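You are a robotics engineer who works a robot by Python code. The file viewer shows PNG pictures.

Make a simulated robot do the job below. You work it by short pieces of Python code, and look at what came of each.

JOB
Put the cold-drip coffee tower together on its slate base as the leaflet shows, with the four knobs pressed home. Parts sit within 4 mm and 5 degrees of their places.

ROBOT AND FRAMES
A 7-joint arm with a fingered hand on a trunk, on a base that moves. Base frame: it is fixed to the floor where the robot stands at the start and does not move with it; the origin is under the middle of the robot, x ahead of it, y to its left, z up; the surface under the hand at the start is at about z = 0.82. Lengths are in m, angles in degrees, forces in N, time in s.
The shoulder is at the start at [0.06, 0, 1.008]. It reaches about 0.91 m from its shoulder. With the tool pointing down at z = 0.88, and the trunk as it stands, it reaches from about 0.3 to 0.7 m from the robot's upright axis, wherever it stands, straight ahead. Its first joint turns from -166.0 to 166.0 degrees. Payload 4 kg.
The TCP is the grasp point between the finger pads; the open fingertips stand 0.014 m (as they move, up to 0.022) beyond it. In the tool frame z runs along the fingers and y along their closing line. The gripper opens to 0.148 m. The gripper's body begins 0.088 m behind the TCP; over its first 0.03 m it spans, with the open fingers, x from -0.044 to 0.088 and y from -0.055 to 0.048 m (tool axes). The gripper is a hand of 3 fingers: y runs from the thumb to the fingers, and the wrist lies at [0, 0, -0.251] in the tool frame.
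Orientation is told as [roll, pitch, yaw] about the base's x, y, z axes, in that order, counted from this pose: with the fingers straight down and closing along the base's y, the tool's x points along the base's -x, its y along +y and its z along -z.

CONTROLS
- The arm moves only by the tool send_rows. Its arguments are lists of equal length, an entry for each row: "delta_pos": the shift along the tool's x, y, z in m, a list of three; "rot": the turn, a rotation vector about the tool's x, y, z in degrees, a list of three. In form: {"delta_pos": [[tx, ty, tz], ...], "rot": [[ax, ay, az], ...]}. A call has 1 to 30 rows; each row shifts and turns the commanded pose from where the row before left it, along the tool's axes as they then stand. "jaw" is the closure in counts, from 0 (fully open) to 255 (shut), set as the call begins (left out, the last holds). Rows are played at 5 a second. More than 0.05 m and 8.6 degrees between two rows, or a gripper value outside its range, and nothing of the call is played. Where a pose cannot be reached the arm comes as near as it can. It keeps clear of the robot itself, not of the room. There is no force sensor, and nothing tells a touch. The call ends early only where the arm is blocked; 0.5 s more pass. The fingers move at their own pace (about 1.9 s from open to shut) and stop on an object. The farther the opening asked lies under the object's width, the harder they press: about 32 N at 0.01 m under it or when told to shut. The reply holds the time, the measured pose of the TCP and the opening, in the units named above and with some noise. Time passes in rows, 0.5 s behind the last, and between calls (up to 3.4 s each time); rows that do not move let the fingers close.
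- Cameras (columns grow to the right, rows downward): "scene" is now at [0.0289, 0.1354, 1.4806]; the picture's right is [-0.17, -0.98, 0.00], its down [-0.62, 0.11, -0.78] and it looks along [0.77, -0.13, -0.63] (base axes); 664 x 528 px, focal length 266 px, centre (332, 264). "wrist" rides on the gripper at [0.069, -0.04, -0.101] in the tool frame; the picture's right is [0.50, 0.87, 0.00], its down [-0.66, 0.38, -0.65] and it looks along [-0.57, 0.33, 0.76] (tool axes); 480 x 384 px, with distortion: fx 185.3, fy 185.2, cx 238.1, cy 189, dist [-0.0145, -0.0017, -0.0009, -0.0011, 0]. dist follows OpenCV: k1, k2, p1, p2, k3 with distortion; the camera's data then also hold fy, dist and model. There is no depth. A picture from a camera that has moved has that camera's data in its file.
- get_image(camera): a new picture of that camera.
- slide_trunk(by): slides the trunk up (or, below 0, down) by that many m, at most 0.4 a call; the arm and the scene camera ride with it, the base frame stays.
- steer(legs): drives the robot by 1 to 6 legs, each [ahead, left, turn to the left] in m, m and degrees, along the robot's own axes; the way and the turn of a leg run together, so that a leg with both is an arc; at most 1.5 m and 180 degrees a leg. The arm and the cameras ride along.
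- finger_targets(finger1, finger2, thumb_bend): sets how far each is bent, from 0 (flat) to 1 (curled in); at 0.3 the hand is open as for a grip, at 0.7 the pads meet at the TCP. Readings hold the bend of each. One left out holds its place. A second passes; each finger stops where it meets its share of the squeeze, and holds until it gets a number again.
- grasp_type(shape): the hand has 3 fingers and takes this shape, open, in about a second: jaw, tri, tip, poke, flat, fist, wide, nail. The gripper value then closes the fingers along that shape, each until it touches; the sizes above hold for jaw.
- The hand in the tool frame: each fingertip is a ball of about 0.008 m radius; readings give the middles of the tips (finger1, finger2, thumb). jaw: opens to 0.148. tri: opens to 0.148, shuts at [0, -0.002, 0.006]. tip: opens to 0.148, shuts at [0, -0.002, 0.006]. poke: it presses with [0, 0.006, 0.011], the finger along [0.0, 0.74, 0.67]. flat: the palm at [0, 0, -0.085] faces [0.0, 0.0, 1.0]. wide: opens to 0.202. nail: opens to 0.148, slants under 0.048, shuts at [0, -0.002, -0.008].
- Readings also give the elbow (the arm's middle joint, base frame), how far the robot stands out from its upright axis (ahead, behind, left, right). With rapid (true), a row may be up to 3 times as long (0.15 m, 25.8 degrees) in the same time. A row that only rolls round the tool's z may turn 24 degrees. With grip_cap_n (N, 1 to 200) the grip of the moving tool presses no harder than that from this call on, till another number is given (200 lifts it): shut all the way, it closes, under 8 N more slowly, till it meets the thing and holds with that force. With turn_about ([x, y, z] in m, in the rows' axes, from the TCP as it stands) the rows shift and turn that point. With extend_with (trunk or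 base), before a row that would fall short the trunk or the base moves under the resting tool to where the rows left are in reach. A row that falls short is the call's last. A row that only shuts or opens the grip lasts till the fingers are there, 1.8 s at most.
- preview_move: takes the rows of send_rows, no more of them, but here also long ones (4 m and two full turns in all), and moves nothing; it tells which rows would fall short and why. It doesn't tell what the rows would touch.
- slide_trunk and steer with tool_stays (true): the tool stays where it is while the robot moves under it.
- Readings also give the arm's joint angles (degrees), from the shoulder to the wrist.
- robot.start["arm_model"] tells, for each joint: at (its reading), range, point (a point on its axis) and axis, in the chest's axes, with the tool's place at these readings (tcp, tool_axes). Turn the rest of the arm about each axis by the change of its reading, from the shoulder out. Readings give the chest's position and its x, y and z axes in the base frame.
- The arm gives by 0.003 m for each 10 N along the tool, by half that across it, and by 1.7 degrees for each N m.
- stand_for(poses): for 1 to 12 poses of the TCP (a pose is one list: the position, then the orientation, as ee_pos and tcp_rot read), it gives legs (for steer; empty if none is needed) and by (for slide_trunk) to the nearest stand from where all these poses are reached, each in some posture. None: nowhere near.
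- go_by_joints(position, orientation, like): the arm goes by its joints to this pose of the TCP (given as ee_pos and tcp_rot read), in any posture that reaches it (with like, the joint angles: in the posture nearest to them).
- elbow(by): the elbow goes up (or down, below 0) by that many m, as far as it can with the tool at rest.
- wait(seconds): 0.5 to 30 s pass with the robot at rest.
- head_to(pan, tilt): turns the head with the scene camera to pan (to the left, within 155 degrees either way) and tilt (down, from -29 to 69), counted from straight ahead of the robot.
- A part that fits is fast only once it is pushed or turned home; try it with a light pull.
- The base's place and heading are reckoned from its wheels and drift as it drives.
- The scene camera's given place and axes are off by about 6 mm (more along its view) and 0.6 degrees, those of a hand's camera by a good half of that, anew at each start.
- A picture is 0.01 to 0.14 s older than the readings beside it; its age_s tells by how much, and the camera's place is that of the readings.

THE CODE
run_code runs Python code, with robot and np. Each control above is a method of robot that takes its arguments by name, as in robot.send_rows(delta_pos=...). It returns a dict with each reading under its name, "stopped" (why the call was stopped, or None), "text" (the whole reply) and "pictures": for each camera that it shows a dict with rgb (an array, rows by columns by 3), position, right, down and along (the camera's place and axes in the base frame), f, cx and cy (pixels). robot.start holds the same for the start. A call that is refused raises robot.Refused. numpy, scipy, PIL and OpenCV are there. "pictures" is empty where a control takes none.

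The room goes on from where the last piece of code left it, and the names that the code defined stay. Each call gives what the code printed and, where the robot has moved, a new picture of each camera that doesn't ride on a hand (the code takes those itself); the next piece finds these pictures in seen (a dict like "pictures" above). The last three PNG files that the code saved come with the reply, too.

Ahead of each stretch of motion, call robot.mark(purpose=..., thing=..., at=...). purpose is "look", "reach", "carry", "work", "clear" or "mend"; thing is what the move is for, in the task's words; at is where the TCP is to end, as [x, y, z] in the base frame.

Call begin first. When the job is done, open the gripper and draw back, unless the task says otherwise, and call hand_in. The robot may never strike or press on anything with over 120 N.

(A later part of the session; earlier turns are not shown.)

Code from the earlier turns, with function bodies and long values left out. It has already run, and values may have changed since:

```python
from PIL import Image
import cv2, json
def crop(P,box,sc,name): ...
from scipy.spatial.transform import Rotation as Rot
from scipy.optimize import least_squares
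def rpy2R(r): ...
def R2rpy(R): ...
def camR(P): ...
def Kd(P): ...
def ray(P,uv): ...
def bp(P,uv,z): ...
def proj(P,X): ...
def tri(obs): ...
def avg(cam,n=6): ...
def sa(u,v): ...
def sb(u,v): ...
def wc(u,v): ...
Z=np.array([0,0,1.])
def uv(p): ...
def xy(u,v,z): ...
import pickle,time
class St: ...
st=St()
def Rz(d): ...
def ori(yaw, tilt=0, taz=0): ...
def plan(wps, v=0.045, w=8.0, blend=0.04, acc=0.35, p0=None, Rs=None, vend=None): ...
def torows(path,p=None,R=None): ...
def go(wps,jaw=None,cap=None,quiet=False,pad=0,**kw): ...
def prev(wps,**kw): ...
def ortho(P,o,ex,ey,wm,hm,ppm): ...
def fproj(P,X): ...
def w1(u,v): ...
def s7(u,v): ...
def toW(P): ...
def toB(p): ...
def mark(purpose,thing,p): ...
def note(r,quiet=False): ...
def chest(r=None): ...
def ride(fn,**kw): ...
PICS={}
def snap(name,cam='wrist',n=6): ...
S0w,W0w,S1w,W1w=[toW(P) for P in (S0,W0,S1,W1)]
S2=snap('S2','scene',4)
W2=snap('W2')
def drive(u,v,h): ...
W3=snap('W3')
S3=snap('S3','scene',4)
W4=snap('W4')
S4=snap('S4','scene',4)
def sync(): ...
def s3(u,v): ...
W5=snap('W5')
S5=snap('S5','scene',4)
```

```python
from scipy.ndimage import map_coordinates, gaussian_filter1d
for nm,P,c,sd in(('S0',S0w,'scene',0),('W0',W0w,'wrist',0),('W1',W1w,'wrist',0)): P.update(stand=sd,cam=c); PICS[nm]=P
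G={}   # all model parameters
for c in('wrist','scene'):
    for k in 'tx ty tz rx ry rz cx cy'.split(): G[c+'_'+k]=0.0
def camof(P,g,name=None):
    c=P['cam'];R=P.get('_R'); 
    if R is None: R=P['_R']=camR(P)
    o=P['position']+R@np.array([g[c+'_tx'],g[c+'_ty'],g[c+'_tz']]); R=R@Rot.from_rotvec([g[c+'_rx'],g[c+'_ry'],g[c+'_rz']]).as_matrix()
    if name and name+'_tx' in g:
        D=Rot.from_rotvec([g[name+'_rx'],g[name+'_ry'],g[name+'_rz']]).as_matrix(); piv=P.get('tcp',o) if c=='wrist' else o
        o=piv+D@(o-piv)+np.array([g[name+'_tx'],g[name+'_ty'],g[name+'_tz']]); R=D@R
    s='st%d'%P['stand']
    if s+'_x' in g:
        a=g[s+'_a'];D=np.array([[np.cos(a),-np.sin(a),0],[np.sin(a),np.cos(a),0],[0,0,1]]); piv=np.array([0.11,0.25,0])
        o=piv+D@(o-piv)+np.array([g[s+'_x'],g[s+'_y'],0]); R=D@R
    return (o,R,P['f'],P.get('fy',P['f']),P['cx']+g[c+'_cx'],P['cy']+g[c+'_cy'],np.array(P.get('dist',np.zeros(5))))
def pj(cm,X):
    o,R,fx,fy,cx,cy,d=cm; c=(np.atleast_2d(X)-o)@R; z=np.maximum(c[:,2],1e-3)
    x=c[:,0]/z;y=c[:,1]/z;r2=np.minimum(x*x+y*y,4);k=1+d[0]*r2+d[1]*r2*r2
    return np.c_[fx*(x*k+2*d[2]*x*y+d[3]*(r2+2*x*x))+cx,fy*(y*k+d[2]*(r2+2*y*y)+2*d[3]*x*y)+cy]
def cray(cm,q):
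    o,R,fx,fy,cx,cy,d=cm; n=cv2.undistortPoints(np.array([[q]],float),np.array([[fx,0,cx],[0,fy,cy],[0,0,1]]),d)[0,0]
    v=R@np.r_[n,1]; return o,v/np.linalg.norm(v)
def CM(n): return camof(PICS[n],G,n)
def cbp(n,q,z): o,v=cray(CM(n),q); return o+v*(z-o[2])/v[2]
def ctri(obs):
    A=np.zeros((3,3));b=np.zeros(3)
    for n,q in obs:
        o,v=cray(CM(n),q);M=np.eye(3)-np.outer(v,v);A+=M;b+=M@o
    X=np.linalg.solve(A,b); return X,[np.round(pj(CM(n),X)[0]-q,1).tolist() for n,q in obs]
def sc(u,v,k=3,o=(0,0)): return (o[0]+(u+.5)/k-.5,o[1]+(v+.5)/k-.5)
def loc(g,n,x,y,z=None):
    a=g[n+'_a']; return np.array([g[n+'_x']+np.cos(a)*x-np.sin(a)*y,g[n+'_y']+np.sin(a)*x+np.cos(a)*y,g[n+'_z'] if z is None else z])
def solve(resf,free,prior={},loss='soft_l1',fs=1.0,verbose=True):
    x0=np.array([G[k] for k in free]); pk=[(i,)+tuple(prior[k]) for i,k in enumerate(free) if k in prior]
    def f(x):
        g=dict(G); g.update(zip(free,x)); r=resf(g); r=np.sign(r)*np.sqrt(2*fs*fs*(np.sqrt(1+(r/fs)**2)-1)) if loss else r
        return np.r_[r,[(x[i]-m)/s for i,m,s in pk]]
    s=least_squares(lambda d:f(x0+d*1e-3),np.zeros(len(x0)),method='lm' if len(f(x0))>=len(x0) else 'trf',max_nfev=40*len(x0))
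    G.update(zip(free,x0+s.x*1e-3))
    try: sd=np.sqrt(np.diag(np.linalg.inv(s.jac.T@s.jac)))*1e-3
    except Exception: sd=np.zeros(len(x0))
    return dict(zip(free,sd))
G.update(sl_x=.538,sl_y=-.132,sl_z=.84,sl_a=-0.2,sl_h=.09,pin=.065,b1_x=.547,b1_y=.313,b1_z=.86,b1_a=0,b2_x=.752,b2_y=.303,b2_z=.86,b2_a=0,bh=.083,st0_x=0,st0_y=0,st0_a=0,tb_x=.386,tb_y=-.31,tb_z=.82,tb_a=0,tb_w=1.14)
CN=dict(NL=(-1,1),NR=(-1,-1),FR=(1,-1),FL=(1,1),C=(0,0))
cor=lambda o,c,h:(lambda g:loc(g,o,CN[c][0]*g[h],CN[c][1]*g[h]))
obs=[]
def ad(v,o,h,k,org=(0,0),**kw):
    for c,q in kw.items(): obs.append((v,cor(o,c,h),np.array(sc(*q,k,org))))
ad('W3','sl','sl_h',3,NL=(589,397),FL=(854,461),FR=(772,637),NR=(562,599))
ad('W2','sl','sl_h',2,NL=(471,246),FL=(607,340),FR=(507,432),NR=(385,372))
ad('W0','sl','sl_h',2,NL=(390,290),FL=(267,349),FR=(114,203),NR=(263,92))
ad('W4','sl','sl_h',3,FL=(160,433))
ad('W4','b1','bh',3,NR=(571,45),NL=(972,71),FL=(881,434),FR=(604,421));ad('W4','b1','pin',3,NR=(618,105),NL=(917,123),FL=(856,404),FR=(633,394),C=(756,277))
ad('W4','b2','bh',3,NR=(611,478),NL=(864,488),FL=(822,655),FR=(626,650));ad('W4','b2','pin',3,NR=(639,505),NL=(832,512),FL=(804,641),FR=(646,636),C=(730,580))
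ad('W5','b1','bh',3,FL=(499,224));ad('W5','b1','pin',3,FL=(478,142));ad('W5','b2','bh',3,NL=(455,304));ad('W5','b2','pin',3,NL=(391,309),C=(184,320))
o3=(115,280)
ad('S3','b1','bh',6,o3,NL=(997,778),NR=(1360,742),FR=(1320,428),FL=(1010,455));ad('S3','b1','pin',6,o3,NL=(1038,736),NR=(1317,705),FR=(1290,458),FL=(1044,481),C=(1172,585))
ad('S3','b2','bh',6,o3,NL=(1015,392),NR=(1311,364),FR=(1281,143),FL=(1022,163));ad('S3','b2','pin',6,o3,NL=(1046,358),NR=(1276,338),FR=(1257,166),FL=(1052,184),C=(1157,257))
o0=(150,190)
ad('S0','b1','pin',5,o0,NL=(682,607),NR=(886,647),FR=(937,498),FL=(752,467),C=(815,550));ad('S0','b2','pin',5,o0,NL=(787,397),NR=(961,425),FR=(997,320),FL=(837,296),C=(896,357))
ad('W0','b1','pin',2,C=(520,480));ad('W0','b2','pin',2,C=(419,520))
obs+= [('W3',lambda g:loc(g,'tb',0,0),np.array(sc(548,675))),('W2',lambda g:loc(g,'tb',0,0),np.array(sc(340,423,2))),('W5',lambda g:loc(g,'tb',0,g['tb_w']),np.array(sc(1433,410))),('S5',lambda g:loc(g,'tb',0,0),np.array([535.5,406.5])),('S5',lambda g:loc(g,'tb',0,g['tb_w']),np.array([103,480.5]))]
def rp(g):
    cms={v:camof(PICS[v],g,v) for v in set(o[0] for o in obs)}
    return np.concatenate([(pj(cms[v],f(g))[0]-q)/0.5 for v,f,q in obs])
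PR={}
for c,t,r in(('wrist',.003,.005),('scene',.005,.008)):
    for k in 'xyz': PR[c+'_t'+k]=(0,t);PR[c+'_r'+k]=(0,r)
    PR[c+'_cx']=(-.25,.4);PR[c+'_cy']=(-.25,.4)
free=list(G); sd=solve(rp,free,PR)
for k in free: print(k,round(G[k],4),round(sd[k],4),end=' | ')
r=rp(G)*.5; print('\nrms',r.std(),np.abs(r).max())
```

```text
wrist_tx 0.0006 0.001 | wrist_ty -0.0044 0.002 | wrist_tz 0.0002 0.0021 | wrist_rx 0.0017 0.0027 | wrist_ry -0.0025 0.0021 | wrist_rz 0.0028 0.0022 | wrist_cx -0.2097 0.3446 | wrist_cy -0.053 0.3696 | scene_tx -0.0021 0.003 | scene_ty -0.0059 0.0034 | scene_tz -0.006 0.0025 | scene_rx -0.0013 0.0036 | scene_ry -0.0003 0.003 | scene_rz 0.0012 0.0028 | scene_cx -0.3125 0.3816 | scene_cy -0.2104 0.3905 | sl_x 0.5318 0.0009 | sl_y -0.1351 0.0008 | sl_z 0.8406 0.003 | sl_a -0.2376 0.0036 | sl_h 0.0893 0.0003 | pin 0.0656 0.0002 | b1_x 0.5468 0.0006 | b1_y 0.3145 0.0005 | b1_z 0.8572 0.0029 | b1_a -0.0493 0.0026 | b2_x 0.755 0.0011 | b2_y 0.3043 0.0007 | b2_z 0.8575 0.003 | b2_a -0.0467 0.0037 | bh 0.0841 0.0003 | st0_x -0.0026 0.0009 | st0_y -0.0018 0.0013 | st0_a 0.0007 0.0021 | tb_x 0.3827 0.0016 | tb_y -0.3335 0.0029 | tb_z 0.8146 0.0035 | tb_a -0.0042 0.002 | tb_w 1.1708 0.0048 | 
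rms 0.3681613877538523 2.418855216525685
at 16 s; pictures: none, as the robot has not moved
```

```python
def seg(a,b,n=14,m=0.08):
    t=np.linspace(m,1-m,n)[:,None]; return a+(b-a)*t, np.tile((b-a)/np.linalg.norm(b-a),(n,1))
def circ(c,r,n=24,a0=0,a1=360,R=None):
    a=np.radians(np.linspace(a0,a1,n,endpoint=(a1-a0<360))); e=np.c_[np.cos(a),np.sin(a),0*a]; t=np.c_[-np.sin(a),np.cos(a),0*a]
    if R is not None: e=e@R.T;t=t@R.T
    return c+r*e,t
def arc(c,r,o,side,n=12,half=75,R=None):
    d=o-c
    if R is not None: d=R.T@d
    a=np.degrees(np.arctan2(d[1],d[0]))+(0 if side=='near' else 180); return circ(c,r,n,a-half,a+half,R)
def sil(a,b,r,o,s,n=12,m=0.05):
    ax=(b-a)/np.linalg.norm(b-a); d=o-a; d=d-ax*(d@ax); L=np.linalg.norm(d); d/=L; e=np.cross(ax,d); c=r/L
    off=r*(c*d+s*np.sqrt(1-c*c)*e); return seg(a+off,b+off,n,m)
def fimg(P):
    if '_f' not in P: P['_f']=[__import__('scipy.ndimage').ndimage.spline_filter(P['rgb'][...,k].astype(float)) for k in range(3)]
    return P['_f']
def find(P,cm,X,T,rng=2.0,ming=6,cons=True):
    q=pj(cm,X); t=pj(cm,X+T*1e-4)-q; t/=np.linalg.norm(t,axis=1)[:,None]+1e-12; n=np.c_[-t[:,1],t[:,0]]
    s=np.arange(-rng-1.5,rng+1.51,0.125); F=fimg(P); H,Wd=F[0].shape
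    pr=0
    for dt in(-0.6,0,0.6):
        xy=q[:,None]+t[:,None]*dt+n[:,None]*s[None,:,None]
        pr=pr+np.stack([map_coordinates(f,[xy[...,1],xy[...,0]],order=3,prefilter=False,mode='nearest') for f in F],-1)/3
    gr=gaussian_filter1d(pr,3.0,axis=1,order=1,mode='nearest')*8; mag=np.linalg.norm(gr,axis=2)/np.sqrt(3)
    ins=np.abs(s)<=rng; pk=np.zeros_like(mag,bool); pk[:,1:-1]=(mag[:,1:-1]>=mag[:,:-2])&(mag[:,1:-1]>mag[:,2:])
    sco=np.where(pk&ins,mag*np.exp(-0.5*(s/(rng*0.8))**2),0); i=np.clip(sco.argmax(1),1,len(s)-2); j=np.arange(len(q))
    a,b,c=mag[j,i-1],mag[j,i],mag[j,i+1]; off=s[i]+0.125*0.5*(a-c)/np.minimum(a-2*b+c,-1e-9)
    ok=(sco.max(1)>0)&(b>ming)&(q[:,0]>3)&(q[:,0]<Wd-4)&(q[:,1]>3)&(q[:,1]<H-4)
    if 'mask' in P: ok&=~P['mask'][np.clip(q[:,1].round().astype(int),0,H-1),np.clip(q[:,0].round().astype(int),0,Wd-1)]
    if cons and ok.sum()>3:
        gv=gr[j,i]; m=np.median(gv[ok],0); cs=(gv@m)/(np.linalg.norm(gv,axis=1)*np.linalg.norm(m)+1e-9); ok&=cs>0.7
    return q+n*np.where(ok,off,0)[:,None],n,ok
def measure(items,rng=2.0,ming=6):
    M=[]
    for v,f in items:
        cm=CM(v); X,T=f(G,cm[0]); q,n,ok=find(PICS[v],cm,X,T,rng,ming)
        if ok.sum()>=3: M.append((v,f,q,n,ok))
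    return M
def eres(M,sig=0.3):
    vs=set(m[0] for m in M)
    def f(g):
        cms={v:camof(PICS[v],g,v) for v in vs}
        return np.concatenate([(((pj(cms[v],fn(g,cms[v][0])[0])-q)*n).sum(1))[ok]/sig for v,fn,q,n,ok in M])
    return f
def fit(items,free,prior={},rngs=(2.5,1.5,1.2),extra=None,ming=6,show=True,sig=0.3):
    for rg in rngs:
        M=measure(items,rg,ming); f=eres(M,sig); ff=f if extra is None else (lambda g:np.r_[f(g),extra(g)])
        sd=solve(ff,free,prior)
    r=f(G)*sig
    if show: print(' '.join('%s=%.4f(%.1f)'%(k,G[k],sd[k]*1e3) for k in free),'| n',len(r),'med %.2f rms %.2f'%(np.median(np.abs(r)),r.std()))
    return M
def draw(v,items,name,box=None,k=4,M=None):
    P=PICS[v]; H,Wd=P['rgb'].shape[:2]; cm=CM(v)
    qs=[pj(cm,f(G,cm[0])[0]) for vv,f in items if vv==v]
    if box is None:
        a=np.concatenate(qs); box=(int(max(0,a[:,0].min()-14)),int(max(0,a[:,1].min()-14)),int(min(Wd,a[:,0].max()+14)),int(min(H,a[:,1].max()+14))); k=max(2,min(10,int(900/max(box[2]-box[0],box[3]-box[1]))))
    im=np.array(Image.fromarray(P['rgb']).crop(box).resize(((box[2]-box[0])*k,(box[3]-box[1])*k),Image.BICUBIC))
    def dot(p,c):
        x,y=(p-box[:2]+.5)*k-.5
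        if abs(x)<5000 and abs(y)<5000: cv2.circle(im,(int(round(x)),int(round(y))),1,c,-1)
    for q in qs:
        for p in q: dot(p,(255,0,255))
    for m in (M or []):
        if m[0]==v:
            for p in m[2][m[4]]: dot(p,(0,255,0))
    if name: Image.fromarray(im).save(name)
    return im
def fmask(P,polys,k=3):
    m=np.zeros(P['rgb'].shape[:2],np.uint8)
    for p in polys: cv2.fillPoly(m,[np.round(np.array(p)/k).astype(np.int32)],1)
    P['mask']=cv2.dilate(m,np.ones((5,5)))>0
openp=[[(325,310),(395,360),(365,500),(370,640),(450,900),(470,1000),(680,960),(680,710),(750,705),(765,960),(965,990),(990,880),(1070,600),(1065,470),(1030,370),(1100,310),(1190,360),(1215,495),(1255,540),(1250,700),(1220,1000),(1250,1152),(190,1152),(170,560),(225,490),(235,370)]]
for v in('W0','W1','W2','W3','W4'): fmask(PICS[v],openp)
fmask(W5,[[(420,355),(485,410),(420,530),(325,620),(380,700),(445,900),(470,1000),(680,960),(680,680),(750,680),(765,960),(965,990),(995,880),(1090,590),(1020,490),(945,420),(1000,355),(1120,385),(1195,495),(1285,540),(1265,750),(1220,1000),(1250,1152),(190,1152),(120,560),(240,495),(340,400)]])
fmask(S4,[[(280,225),(440,225),(445,400),(500,528),(290,528),(350,400),(280,355)]],1); fmask(S5,[[(195,245),(250,255),(330,325),(480,500),(290,528),(320,460),(215,360)]],1)
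fmask(S3,[[(345,230),(450,205),(455,400),(490,528),(290,528),(375,430),(350,300)]],1)
fmask(S0w,[[(418,290),(470,255),(490,180),(664,150),(664,528),(290,528),(530,400),(520,320),(490,310),(478,365),(455,365),(466,300),(425,305)]],1)
fmask(S2,[[(345,230),(450,205),(455,400),(490,528),(290,528),(375,430),(350,300)]],1)
order=['NL','NR','FR','FL']
def sqedges(o,h):
    return [(lambda g,c,i=i:seg(loc(g,o,CN[order[i]][0]*g[h],CN[order[i]][1]*g[h]),loc(g,o,CN[order[(i+1)%4]][0]*g[h],CN[order[(i+1)%4]][1]*g[h]))) for i in range(4)]
def facing(o,h,i,v):
    a=loc(G,o,*(np.array(CN[order[i]])*G[h])); b=loc(G,o,*(np.array(CN[order[(i+1)%4]])*G[h])); m=(a+b)/2; n=m-loc(G,o,0,0); return (CM(v)[0]-m)[:2]@n[:2]>0
def sqitems(o,h,th,v):
    it=[]
    for i,f in enumerate(sqedges(o,h)):
        if facing(o,h,i,v): it.append((v,lambda g,c,f=f:(f(g,c)[0]-[0,0,g[th]],f(g,c)[1])))
        else: it.append((v,f))
    return it
G.update(bt=0.008,slt=0.02,rh=0.0047,rc=0.0068,pl_x=.525,pl_y=.506,pl_z=.826,pl_r=.02)
def holes(o,v): return [(v,lambda g,c,k=k:arc(loc(g,o,CN[k][0]*g['pin'],CN[k][1]*g['pin']),g['rc' if k=='C' else 'rh'],c,'near',8,60)) for k in CN]+[(v,lambda g,c,k=k:arc(loc(g,o,CN[k][0]*g['pin'],CN[k][1]*g['pin']),g['rc' if k=='C' else 'rh'],c,'far',8,60)) for k in CN]
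cal=[]
for v in('W0','W2','W3','W4','S5','S4','S0'): cal+=sqitems('sl','sl_h','slt',v)
for v in('W4','W5','S3','S0','W0','S2'):
    for o in('b1','b2'): cal+=sqitems(o,'bh','bt',v)
for v in('W4','W5'):
    for o in('b1','b2'): cal+=holes(o,v)
X,_=ctri([('W4',sc(1124,224)),('W5',sc(891,189))]); G.update(pl_x=X[0],pl_y=X[1],pl_z=X[2]); print(X,_)
for v in('W4','W5','S3','S5'): cal+=[(v,lambda g,c,a=a:circ(np.array([g['pl_x'],g['pl_y'],g['pl_z']]),g['pl_r'],8,a,a+80)) for a in(0,90,180,270)]
for v in('W0','W2','W3','W4','W5'):
    for k in 'xyz': G[v+'_t'+k]=0.;G[v+'_r'+k]=0.;PR[v+'_t'+k]=(0,.0005);PR[v+'_r'+k]=(0,.0015)
free=[k for k in G if not k.startswith('tb')]
t=time.time(); M=fit(cal,free,PR,rngs=(2,1.2)); print(time.time()-t)
draw('W4',cal,'a.png',(0,0,480,260),3,M);draw('W5',cal,'b.png',(0,0,480,260),3,M);draw('W3',cal,'c.png',(160,110,310,230),8,M);
```

```text
[0.527  0.5101 0.8306] [[-0.3, 0.2], [0.3, -0.1]]
wrist_tx=0.0010(0.5) wrist_ty=-0.0045(1.7) wrist_tz=-0.0011(2.0) wrist_rx=-0.0004(1.4) wrist_ry=-0.0013(1.7) wrist_rz=0.0025(1.4) wrist_cx=-0.3933(223.2) wrist_cy=0.2527(247.6) scene_tx=-0.0007(1.2) scene_ty=0.0010(2.2) scene_tz=-0.0104(1.8) scene_rx=0.0066(1.6) scene_ry=0.0014(1.7) scene_rz=0.0023(1.2) scene_cx=0.6347(313.2) scene_cy=-0.4307(359.7) sl_x=0.5326(0.7) sl_y=-0.1353(0.6) sl_z=0.8402(2.7) sl_a=-0.2407(1.9) sl_h=0.0912(0.2) pin=0.0657(0.1) b1_x=0.5466(0.4) b1_y=0.3150(0.4) b1_z=0.8570(2.7) b1_a=-0.0486(1.7) b2_x=0.7548(0.6) b2_y=0.3050(0.6) b2_z=0.8583(2.7) b2_a=-0.0465(1.9) bh=0.0850(0.1) st0_x=-0.0034(0.4) st0_y=-0.0017(0.6) st0_a=0.0025(0.8) bt=0.0032(0.3) slt=0.0196(0.6) rh=0.0049(0.0) rc=0.0078(0.1) pl_x=0.5267(0.6) pl_y=0.5123(0.6) pl_z=0.8287(2.7) pl_r=0.0218(0.1) W0_tx=-0.0000(0.5) W0_rx=-0.0003(1.1) W0_ty=-0.0007(0.5) W0_ry=-0.0010(1.0)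 W0_tz=-0.0001(0.4) W0_rz=-0.0014(1.0) W2_tx=-0.0002(0.4) W2_rx=-0.0004(1.3) W2_ty=-0.0002(0.4) W2_ry=-0.0001(1.3) W2_tz=0.0001(0.4) W2_rz=-0.0008(1.3) W3_tx=0.0004(0.4) W3_rx=0.0006(1.3) W3_ty=0.0002(0.4) W3_ry=-0.0007(1.3) W3_tz=-0.0001(0.4) W3_rz=0.0006(1.3) W4_tx=-0.0001(0.3) W4_rx=-0.0014(1.0) W4_ty=-0.0001(0.4) W4_ry=-0.0002(1.0) W4_tz=-0.0002(0.3) W4_rz=0.0008(0.9) W5_tx=0.0003(0.4) W5_rx=0.0005(1.3) W5_ty=0.0007(0.4) W5_ry=0.0015(1.2) W5_tz=0.0003(0.4) W5_rz=0.0002(1.1) | n 1136 med 0.13 rms 0.33
49.622084617614746
at 16 s; pictures: a.png, b.png, c.png
```

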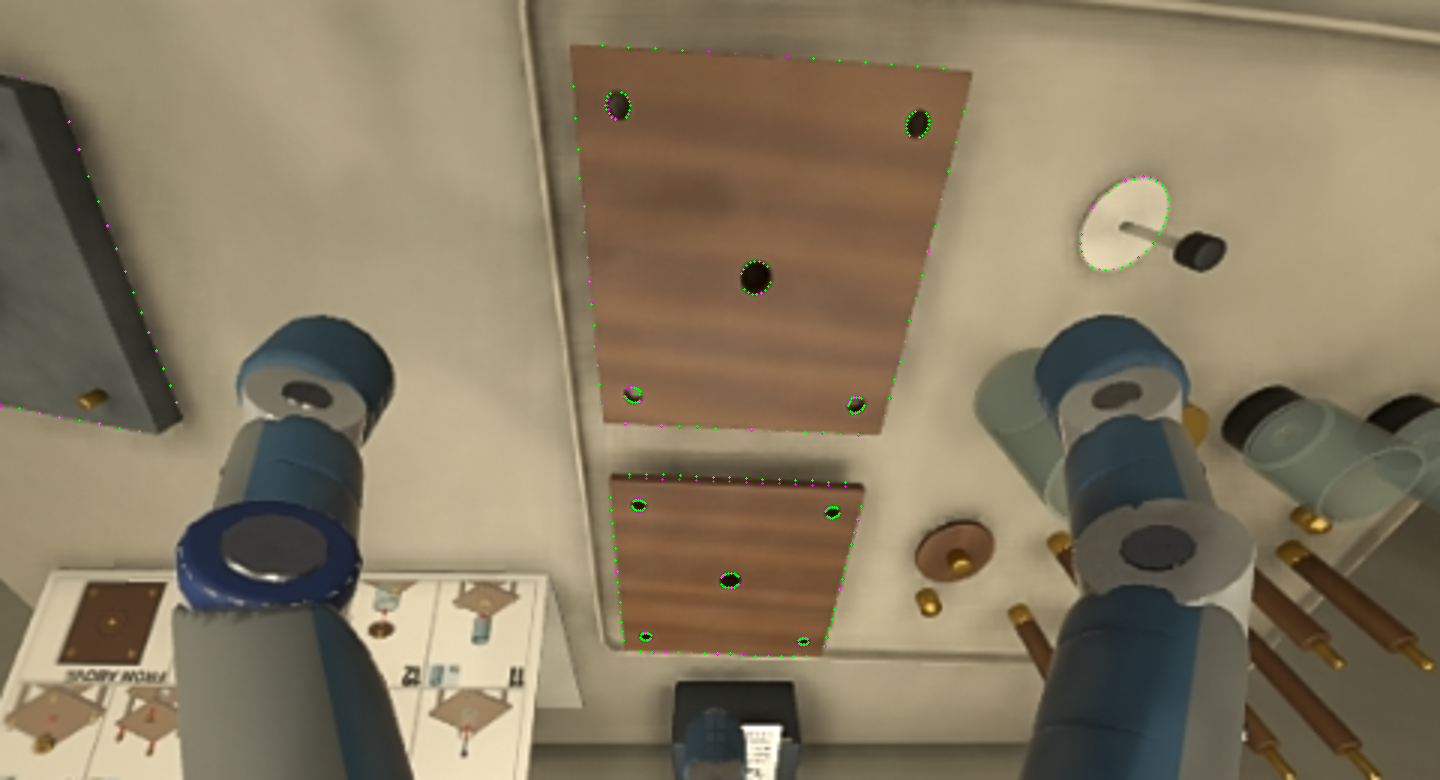

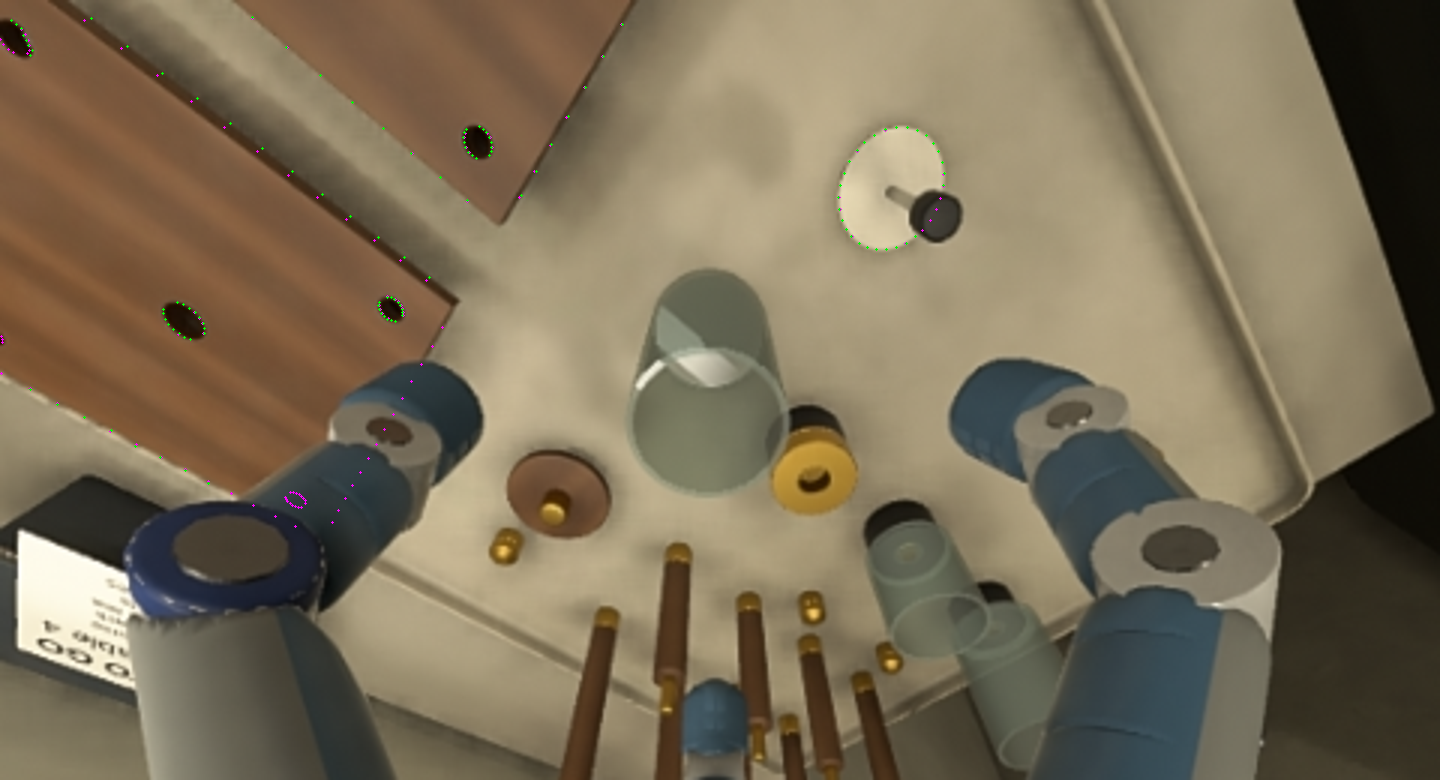

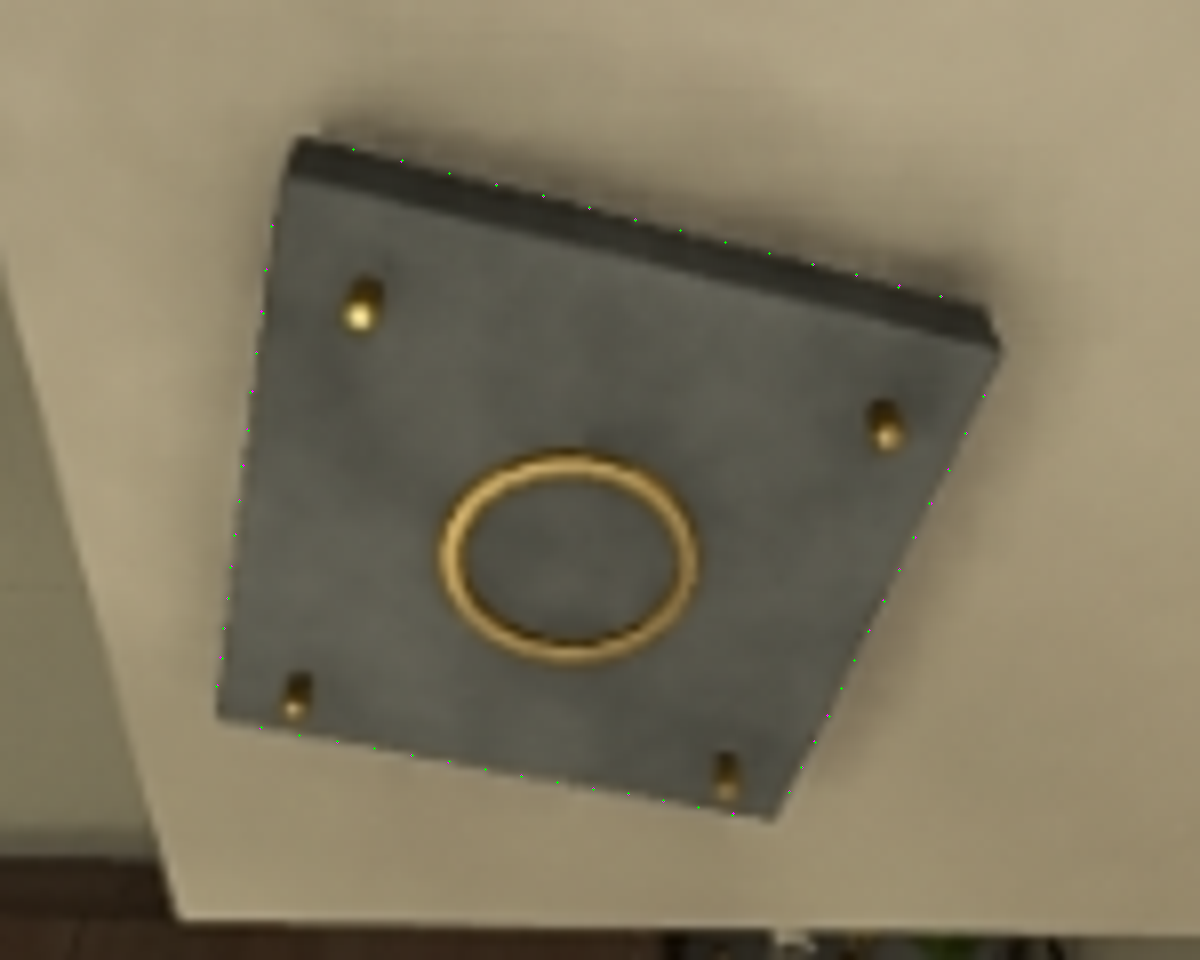

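```python
G['bt']=0.009
def P3(g,o,z='z'): return np.array([g[o+'_x'],g[o+'_y'],g[o+'_'+z]])
def quads(fn): return [(lambda g,c,a=a:circ(*fn(g),8,a,a+80)) for a in(0,90,180,270)]
def glass(o,v,bot=True):
    it=[(v,lambda g,c:arc(P3(g,o,'z1'),g[o+'_r'],c,'far',14,80))]
    if bot: it+=[(v,lambda g,c:arc(P3(g,o,'z0'),g[o+'_r'],c,'near',12,65))]
    return it+[(v,lambda g,c,s=s:sil(P3(g,o,'z0'),P3(g,o,'z1'),g[o+'_r'],c,s,10)) for s in(1,-1)]
X,_=ctri([('W5',sc(709,421)),('S3',sc(802,424,6,o3))]); print(X,_)
G.update(ca_x=X[0],ca_y=X[1],ca_z1=X[2],ca_z0=.826,ca_r=.026)
ca=glass('ca','W5')+glass('ca','S3')+glass('ca','S0')+glass('ca','S4')
fit(ca,['ca_x','ca_y','ca_z1','ca_z0','ca_r'])
# rods
G.update(rr=.008,pr=.004,ty_z=.826)
tops={'L1':((687,82),(565,828)),'L2':((573,95),(662,862)),'L4':((333,110),(812,915)),'K1':((675,232),(667,706)),'K2':((552,243),(759,756)),'K3':((429,250),(836,793)),'K4':((302,263),(899,826))}
for k,(a,b) in tops.items():
    X,_=ctri([('S3',sc(*a,6,o3)),('W5',sc(*b))]); print(k,X,_); G[k+'_x'],G[k+'_y']=X[:2]
G['L3_x']=(G['L2_x']+G['L4_x'])/2;G['L3_y']=(G['L2_y']+G['L4_y'])/2
for k,(a,b) in dict(valve=((671,492),(815,479)),lid=((865,315),(553,512)),kA=((884,250),(505,550)),kB=((540,411),(812,610)),kC=((384,434),(890,660)),g2=((468,465),(937,625))).items(): print(k,ctri([('S3',sc(*a,6,o3)),('W5',sc(*b))]))
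print('plunger top',ctri([('S3',sc(749,648,6,o3)),('W5',sc(938,217)),('W4',sc(1208,252))]))
print('kD',cbp('S3',sc(323,800,6,o3),.837),'g1',ctri([('S3',sc(236,452,6,o3)),('S0',sc(243,293,5,o0))]))
G.update(rg_o=.034,rg_i=.029,rg_z=.844)
ring=lambda v:[(v,lambda g,c,s=s,r=r:arc(loc(g,'sl',0,0,g['rg_z']),g[r],c,s,14,85)) for s in('near','far') for r in('rg_o','rg_i')]
M=fit(ring('W3')+ring('W2'),['rg_o','rg_i','rg_z'],rngs=(1.5,1,1))
draw('W5',ca,'a.png'); draw('W3',ring('W3'),'b.png',M=M); crop(W5,(160,165,320,315),8,'c.png')
```

```text
[0.6189 0.4894 0.9294] [[0.2, 0.3], [0.1, 0.0]]
ca_x=0.6215(0.2) ca_y=0.4914(0.1) ca_z1=0.9246(0.5) ca_z0=0.8236(0.5) ca_r=0.0286(0.1) | n 178 med 0.22 rms 0.39
L1 [0.8239 0.562  0.9788] [[0.2, -0.1], [0.6, -0.1]]
L2 [0.8215 0.6235 0.9809] [[0.3, -0.3], [0.7, -0.3]]
L4 [0.8305 0.7549 0.9802] [[0.1, -0.2], [0.3, -0.3]]
K1 [0.7422 0.5649 0.9452] [[0.1, -0.3], [0.6, -0.4]]
K2 [0.7439 0.629  0.9471] [[0.2, -0.5], [0.7, -0.7]]
K3 [0.7474 0.6936 0.9469] [[0.0, -0.1], [0.1, -0.1]]
K4 [0.7503 0.7587 0.9465] [[0.1, -0.4], [0.3, -0.5]]
valve (array([0.6328, 0.5701, 0.8659]), [[0.0, 0.0], [0.0, 0.1]])
lid (array([0.7777, 0.4884, 0.8097]), [[0.2, -0.2], [0.4, -0.1]])
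kA (array([0.8064, 0.4748, 0.8335]), [[0.0, 0.0], [0.0, 0.1]])
kB (array([0.7167, 0.6619, 0.8364]), [[-0.0, -0.1], [0.0, -0.1]])
kC (array([0.7147, 0.7451, 0.8375]), [[-0.0, -0.2], [0.1, -0.3]])
g2 (array([0.6375, 0.6598, 0.9082]), [[-0.2, -0.4], [0.2, -0.9]])
plunger top (array([0.5261, 0.5124, 0.8945]), [[-0.0, -0.1], [0.9, 0.0], [-0.8, 0.1]])
kD [0.5139 0.7161 0.837 ] g1 (array([0.6406, 0.7604, 0.9349]), [[-0.5, 0.4], [0.4, -0.2]])
rg_o=0.0334(0.1) rg_i=0.0309(0.1) rg_z=0.8438(0.2) | n 106 med 0.37 rms 0.42
at 16 s; pictures: a.png, b.png, c.png
```

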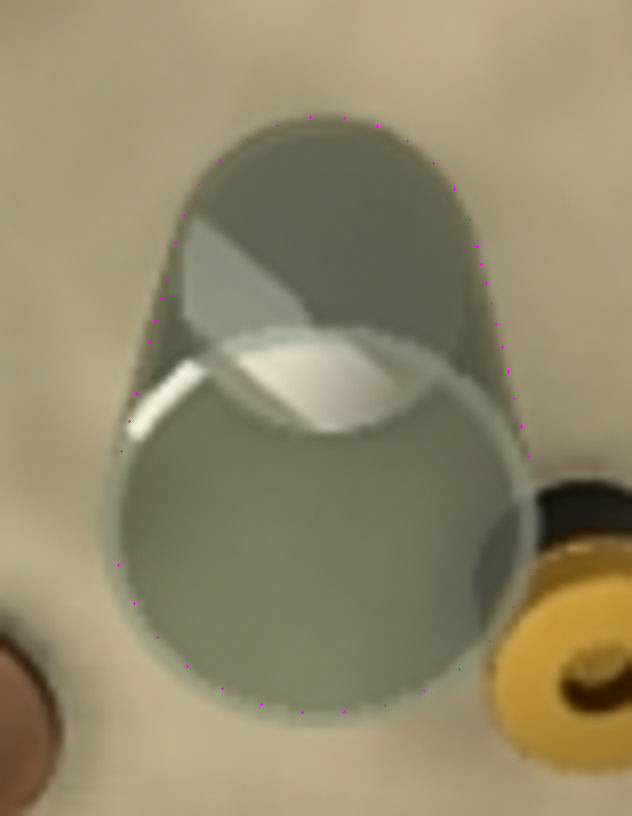

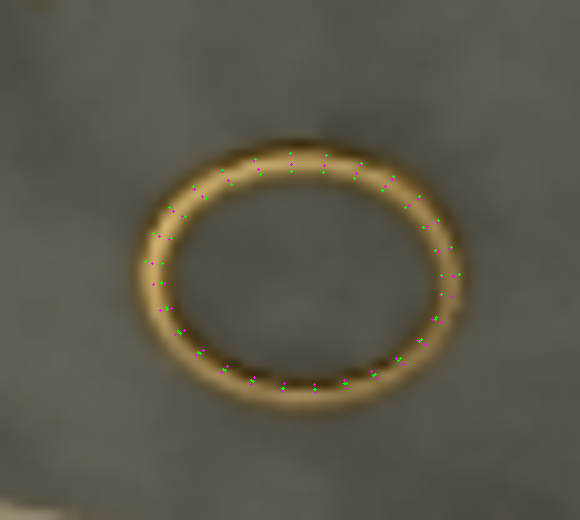

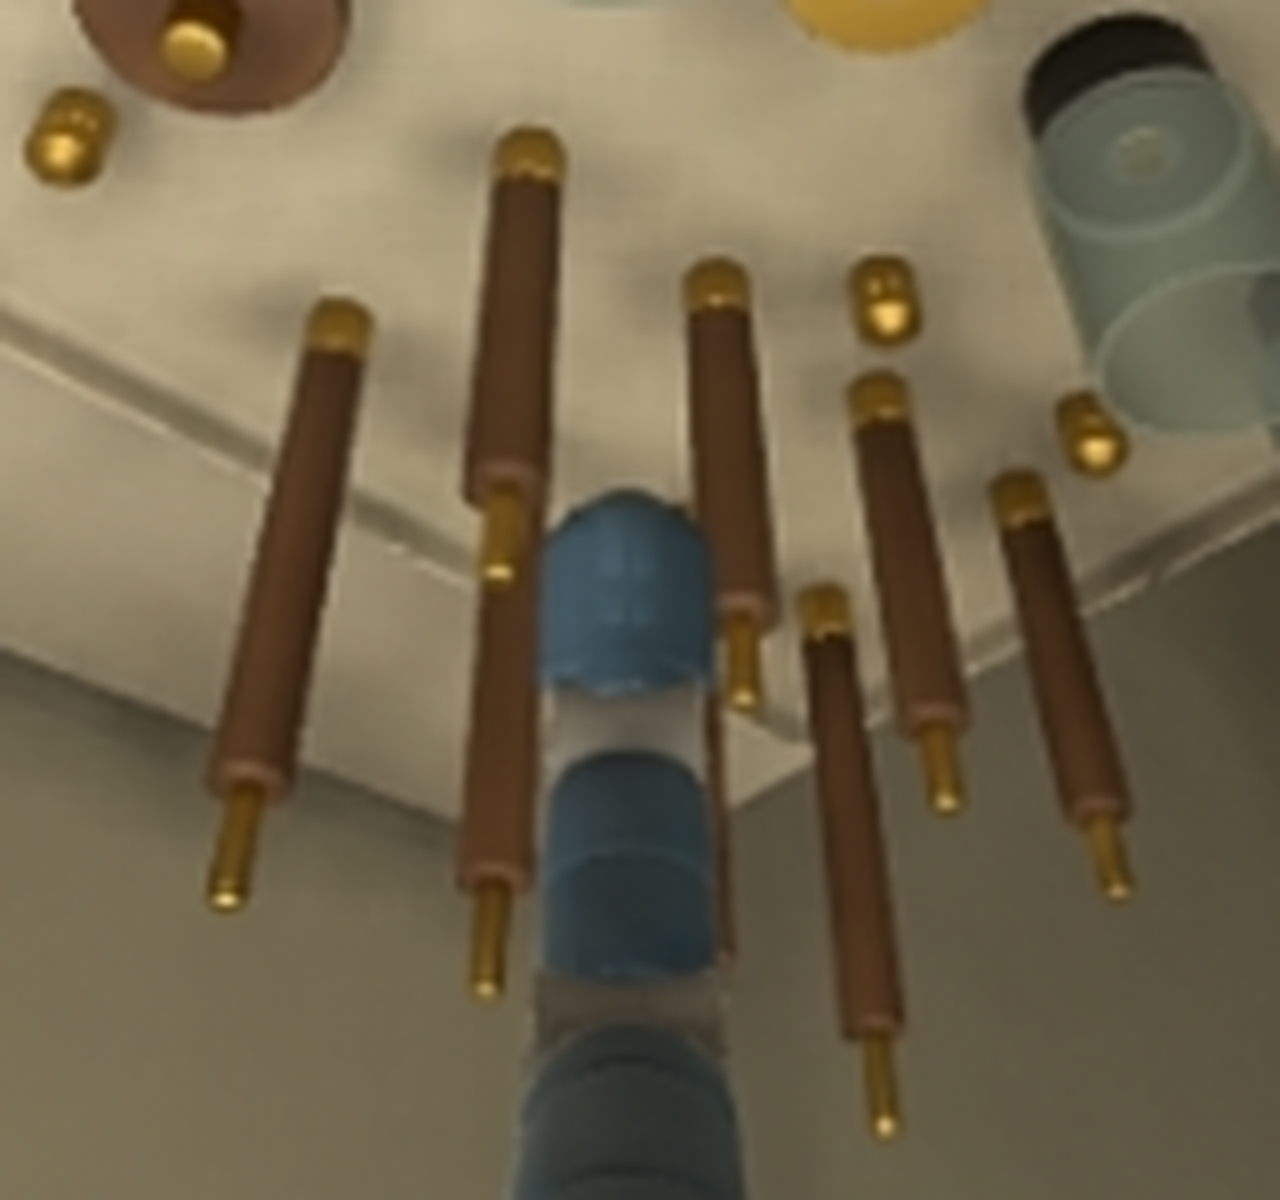

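```python
def J(w): return int(round(255*(1-w/0.148)))
def tipc(t=None):
    t=np.array(st.r['fingertips'] if t is None else t); a=t[:,:2]
    c=np.linalg.solve(2*(a[1:]-a[0]),(a[1:]**2).sum(1)-(a[0]**2).sum()); return np.r_[c,t[:,2].mean()],np.linalg.norm(a[0]-c)
def grip(jaw,cap=None,n=1):
    a=dict(delta_pos=[[0,0,0]]*n,rot=[[0,0,0]]*n,jaw=int(jaw))
    if cap: a['grip_cap_n']=cap
    r=robot.send_rows(**a); note(r); c,rho=tipc(); print('  tips',r['fingertips'],'centre',c,'rho %.4f'%rho,r['bend']); return r
st.p=st.p+np.array([-0.001,0.0,0.0004])
go([([0.6208,0.4908,0.96],None),([0.6208,0.4908,0.897],None,0.025)],jaw=J(0.085))
W6=snap('W6')
crop(W6,(0,0,480,384),2,'a.png')
G.update(ca_r=.029)
ca=glass('ca','W5')+glass('ca','W6'); draw('W6',ca,'b.png');
```

```text
t 17.1 tcp [0.6214 0.4903 0.899 ] err mm [ 0.6 -0.5  2. ] deg [-0.02  0.1  -0.1 ] w 0.0848 J [-44.7, 52.4, -17.8, 79.6, 18.3, 50.9, -76.9] chest z 1.1491
at 17 s; pictures: scene, a.png, b.png
```

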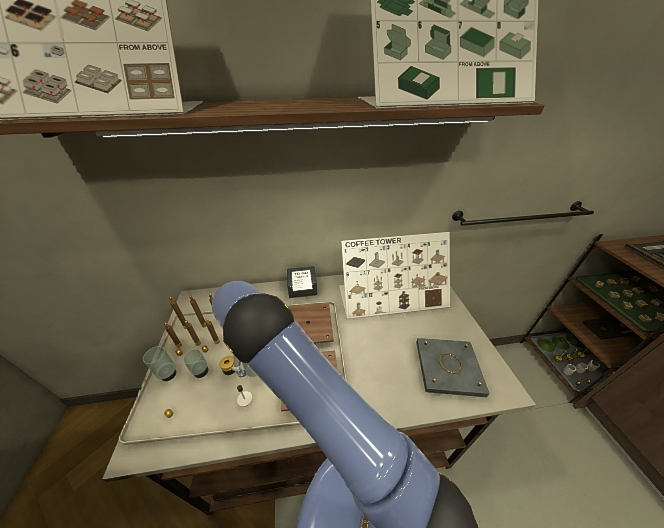

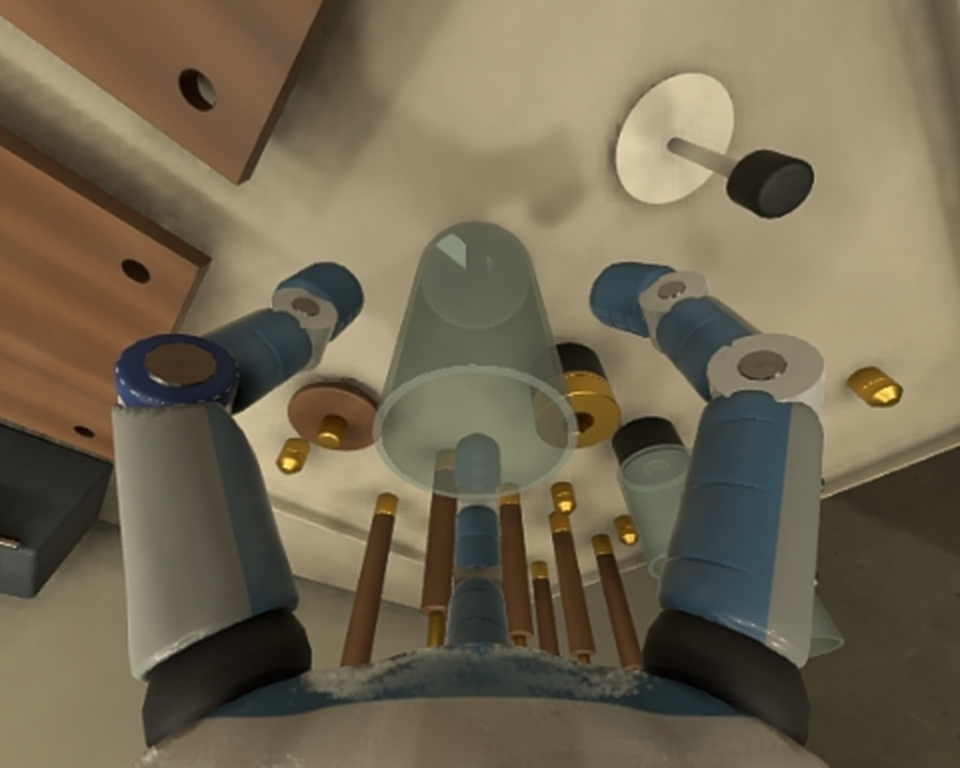

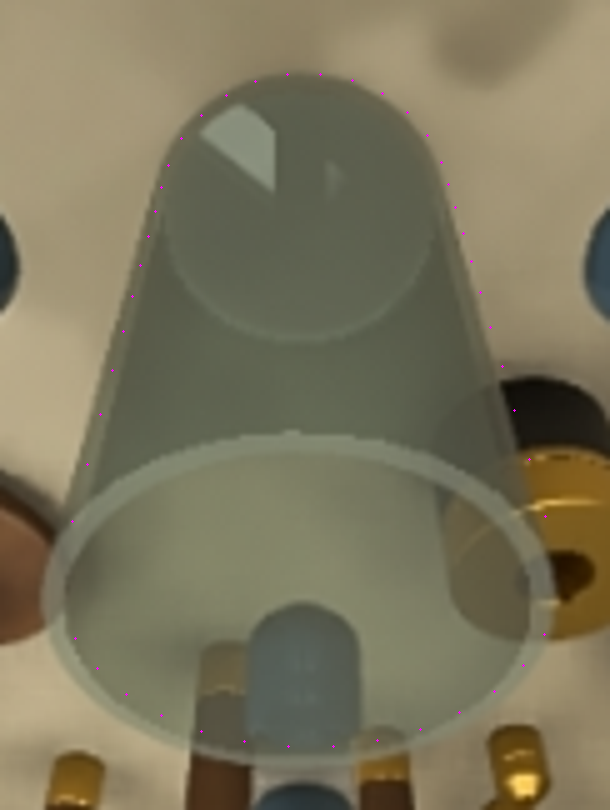

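```python
def glass(o,v,bot=True):
    it=[(v,lambda g,c:arc(P3(g,o,'z1'),g[o+'_r'],c,'far',14,70)),(v,lambda g,c:arc(P3(g,o,'z1'),g[o+'_r'],c,'near',14,55))]
    if bot: it+=[(v,lambda g,c:arc(P3(g,o,'z0'),g[o+'_r'],c,'near',12,65))]
    return it+[(v,lambda g,c,s=s:sil(P3(g,o,'z0'),P3(g,o,'z1'),g[o+'_r'],c,s,10)) for s in(1,-1)]
G.update(ca_x=.6205,ca_y=.4895,ca_z1=.927,ca_z0=.826)
ca=glass('ca','W5')+glass('ca','W6'); M=fit(ca,['ca_x','ca_y','ca_z1','ca_z0','ca_r'],rngs=(1.5,1.2,1),ming=3)
draw('W6',ca,'b.png',M=M)
grip(255,15); print(st.mp+st.mR@tipc()[0])
W7=snap('W7'); crop(W7,(0,0,480,384),2,'a.png')
```

```text
ca_x=0.6207(0.2) ca_y=0.4893(0.1) ca_z1=0.9276(0.2) ca_z0=0.8279(0.6) ca_r=0.0283(0.1) | n 95 med 0.29 rms 0.40
t 19.3 tcp [0.6214 0.4904 0.899 ] err mm [ 0.6 -0.4  2. ] deg [ 0.1   0.02 -0.1 ] w 0.0522 J [-44.7, 52.3, -17.8, 79.7, 18.3, 50.8, -76.9] chest z 1.1491  
  tips [[0.03, 0.0173, 0.0056], [-0.0308, 0.0183, 0.0059], [0.0002, -0.0318, 0.0062]] centre [-0.0007  0.0023  0.0059] rho 0.0341 [0.56, 0.56, 0.56]
[0.6217 0.4928 0.8931]
at 19 s; pictures: scene, b.png, a.png
```

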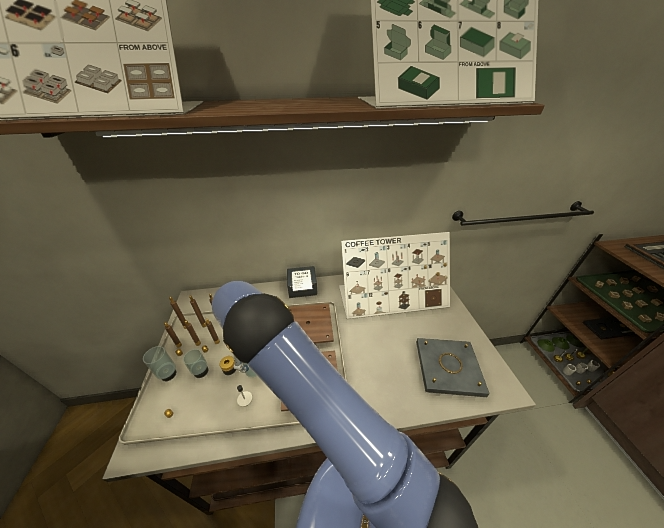

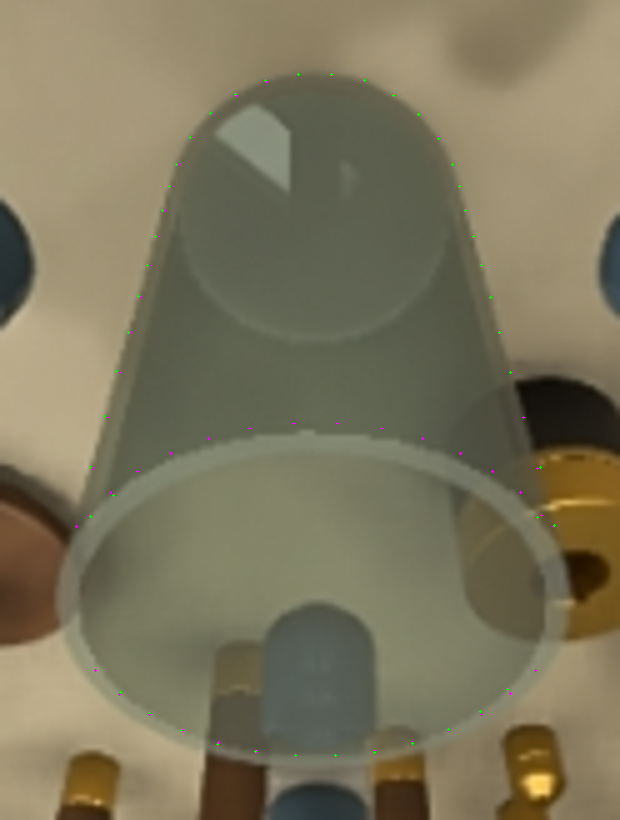

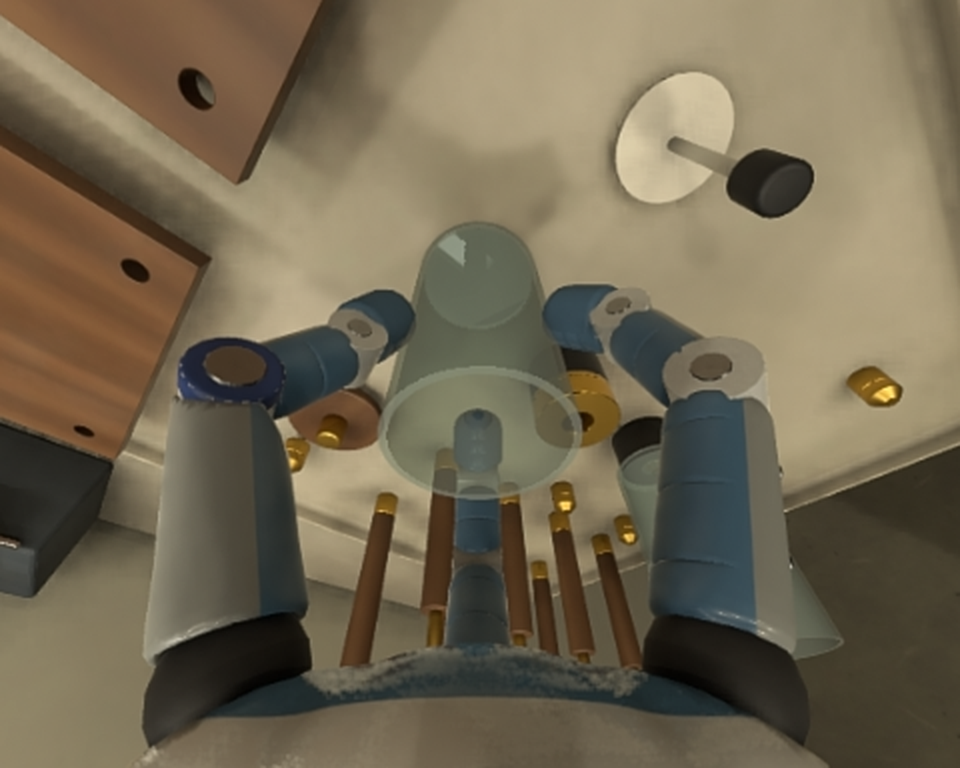

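```python
def axisof(g,o): v=np.array([g.get(o+'_tx',0),g.get(o+'_ty',0),1.]); return v/np.linalg.norm(v)
def frameof(g,o):
    z=axisof(g,o); x=np.cross([0,1,0],z); x/=np.linalg.norm(x); return np.array([x,np.cross(z,x),z]).T
def at(g,o,h): return P3(g,o)+axisof(g,o)*(g[h] if isinstance(h,str) else h)
def val(g,x): return g[x] if isinstance(x,str) else x
def A_(v,o,h,r,side,half=70,n=14): return [(v,lambda g,c:arc(at(g,o,h),val(g,r),c,side,n,half,frameof(g,o)))]
def S_(v,o,h0,h1,r,n=10): return [(v,lambda g,c,s=s:sil(at(g,o,h0),at(g,o,h1),val(g,r),c,s,n)) for s in(1,-1)]
def hglass(v,o,H,r,top=0.55): return A_(v,o,H,r,'far')+A_(v,o,H,r,'near',55)+A_(v,o,0,r,'near',65)+S_(v,o,0,H,r,14)
G.update(h_x=.621,h_y=.49,h_z=.826,h_tx=0,h_ty=0,caH=.101,ca_r=.0283)
it=hglass('W7','h','caH','ca_r'); M=fit(it,['h_x','h_y','h_z','h_tx','h_ty','caH'],{'h_z':(.826,.001),'h_tx':(0,.01),'h_ty':(0,.01)},rngs=(2,1.2,1),ming=3); draw('W7',it,'a.png',M=M)
def tool_of(v):
    P=PICS[v]; return P['tcp'],P['tR']
def hold(v,o='h'):
    p,R=tool_of(v); st.hp=R.T@(P3(G,o)-p); st.ha=R.T@axisof(G,o); print('in hand: foot',st.hp,'axis',st.ha)
def sethold(v,o='h'):
    p,R=tool_of(v); X=p+R@st.hp; a=R@st.ha; G.update({o+'_x':X[0],o+'_y':X[1],o+'_z':X[2],o+'_tx':a[0]/a[2],o+'_ty':a[1]/a[2]})
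hold('W7')
def upright(R):
    a=R@st.ha; ax=np.cross(a,Z); s=np.linalg.norm(ax); return R if s<1e-9 else Rot.from_rotvec(ax/s*np.arcsin(s)).as_matrix()@R
Rp=upright(ori(-60)); tgt=loc(G,'sl',0,0); pp=tgt-Rp@st.hp
mark('carry','carafe',pp)
go([(st.p+[0,0,0.075],None),(pp+[0,0.05,0.06],Rp),(pp+[0,0,0.022],None,0.03)])
W8=snap('W8'); crop(W8,(0,0,480,384),3,'b.png')
```

```text
h_x=0.6199(0.2) h_y=0.4901(0.1) h_z=0.8282(0.6) h_tx=0.0096(1.4) h_ty=0.0090(1.4) caH=0.0994(0.6) | n 55 med 0.16 rms 0.31
in hand: foot [ 0.0015 -0.0002  0.0708] axis [-0.011   0.009  -0.9999]
t 23.5 tcp [ 0.5341 -0.1362  0.9352] err mm [1.5 0.  2.3] deg [ 0.3  -0.27  0.21] w 0.0521 J [14.9, 42.2, -36.6, 100.5, 33.7, 47.9, -96.3] chest z 1.1491
at 24 s; pictures: scene, a.png, b.png
```

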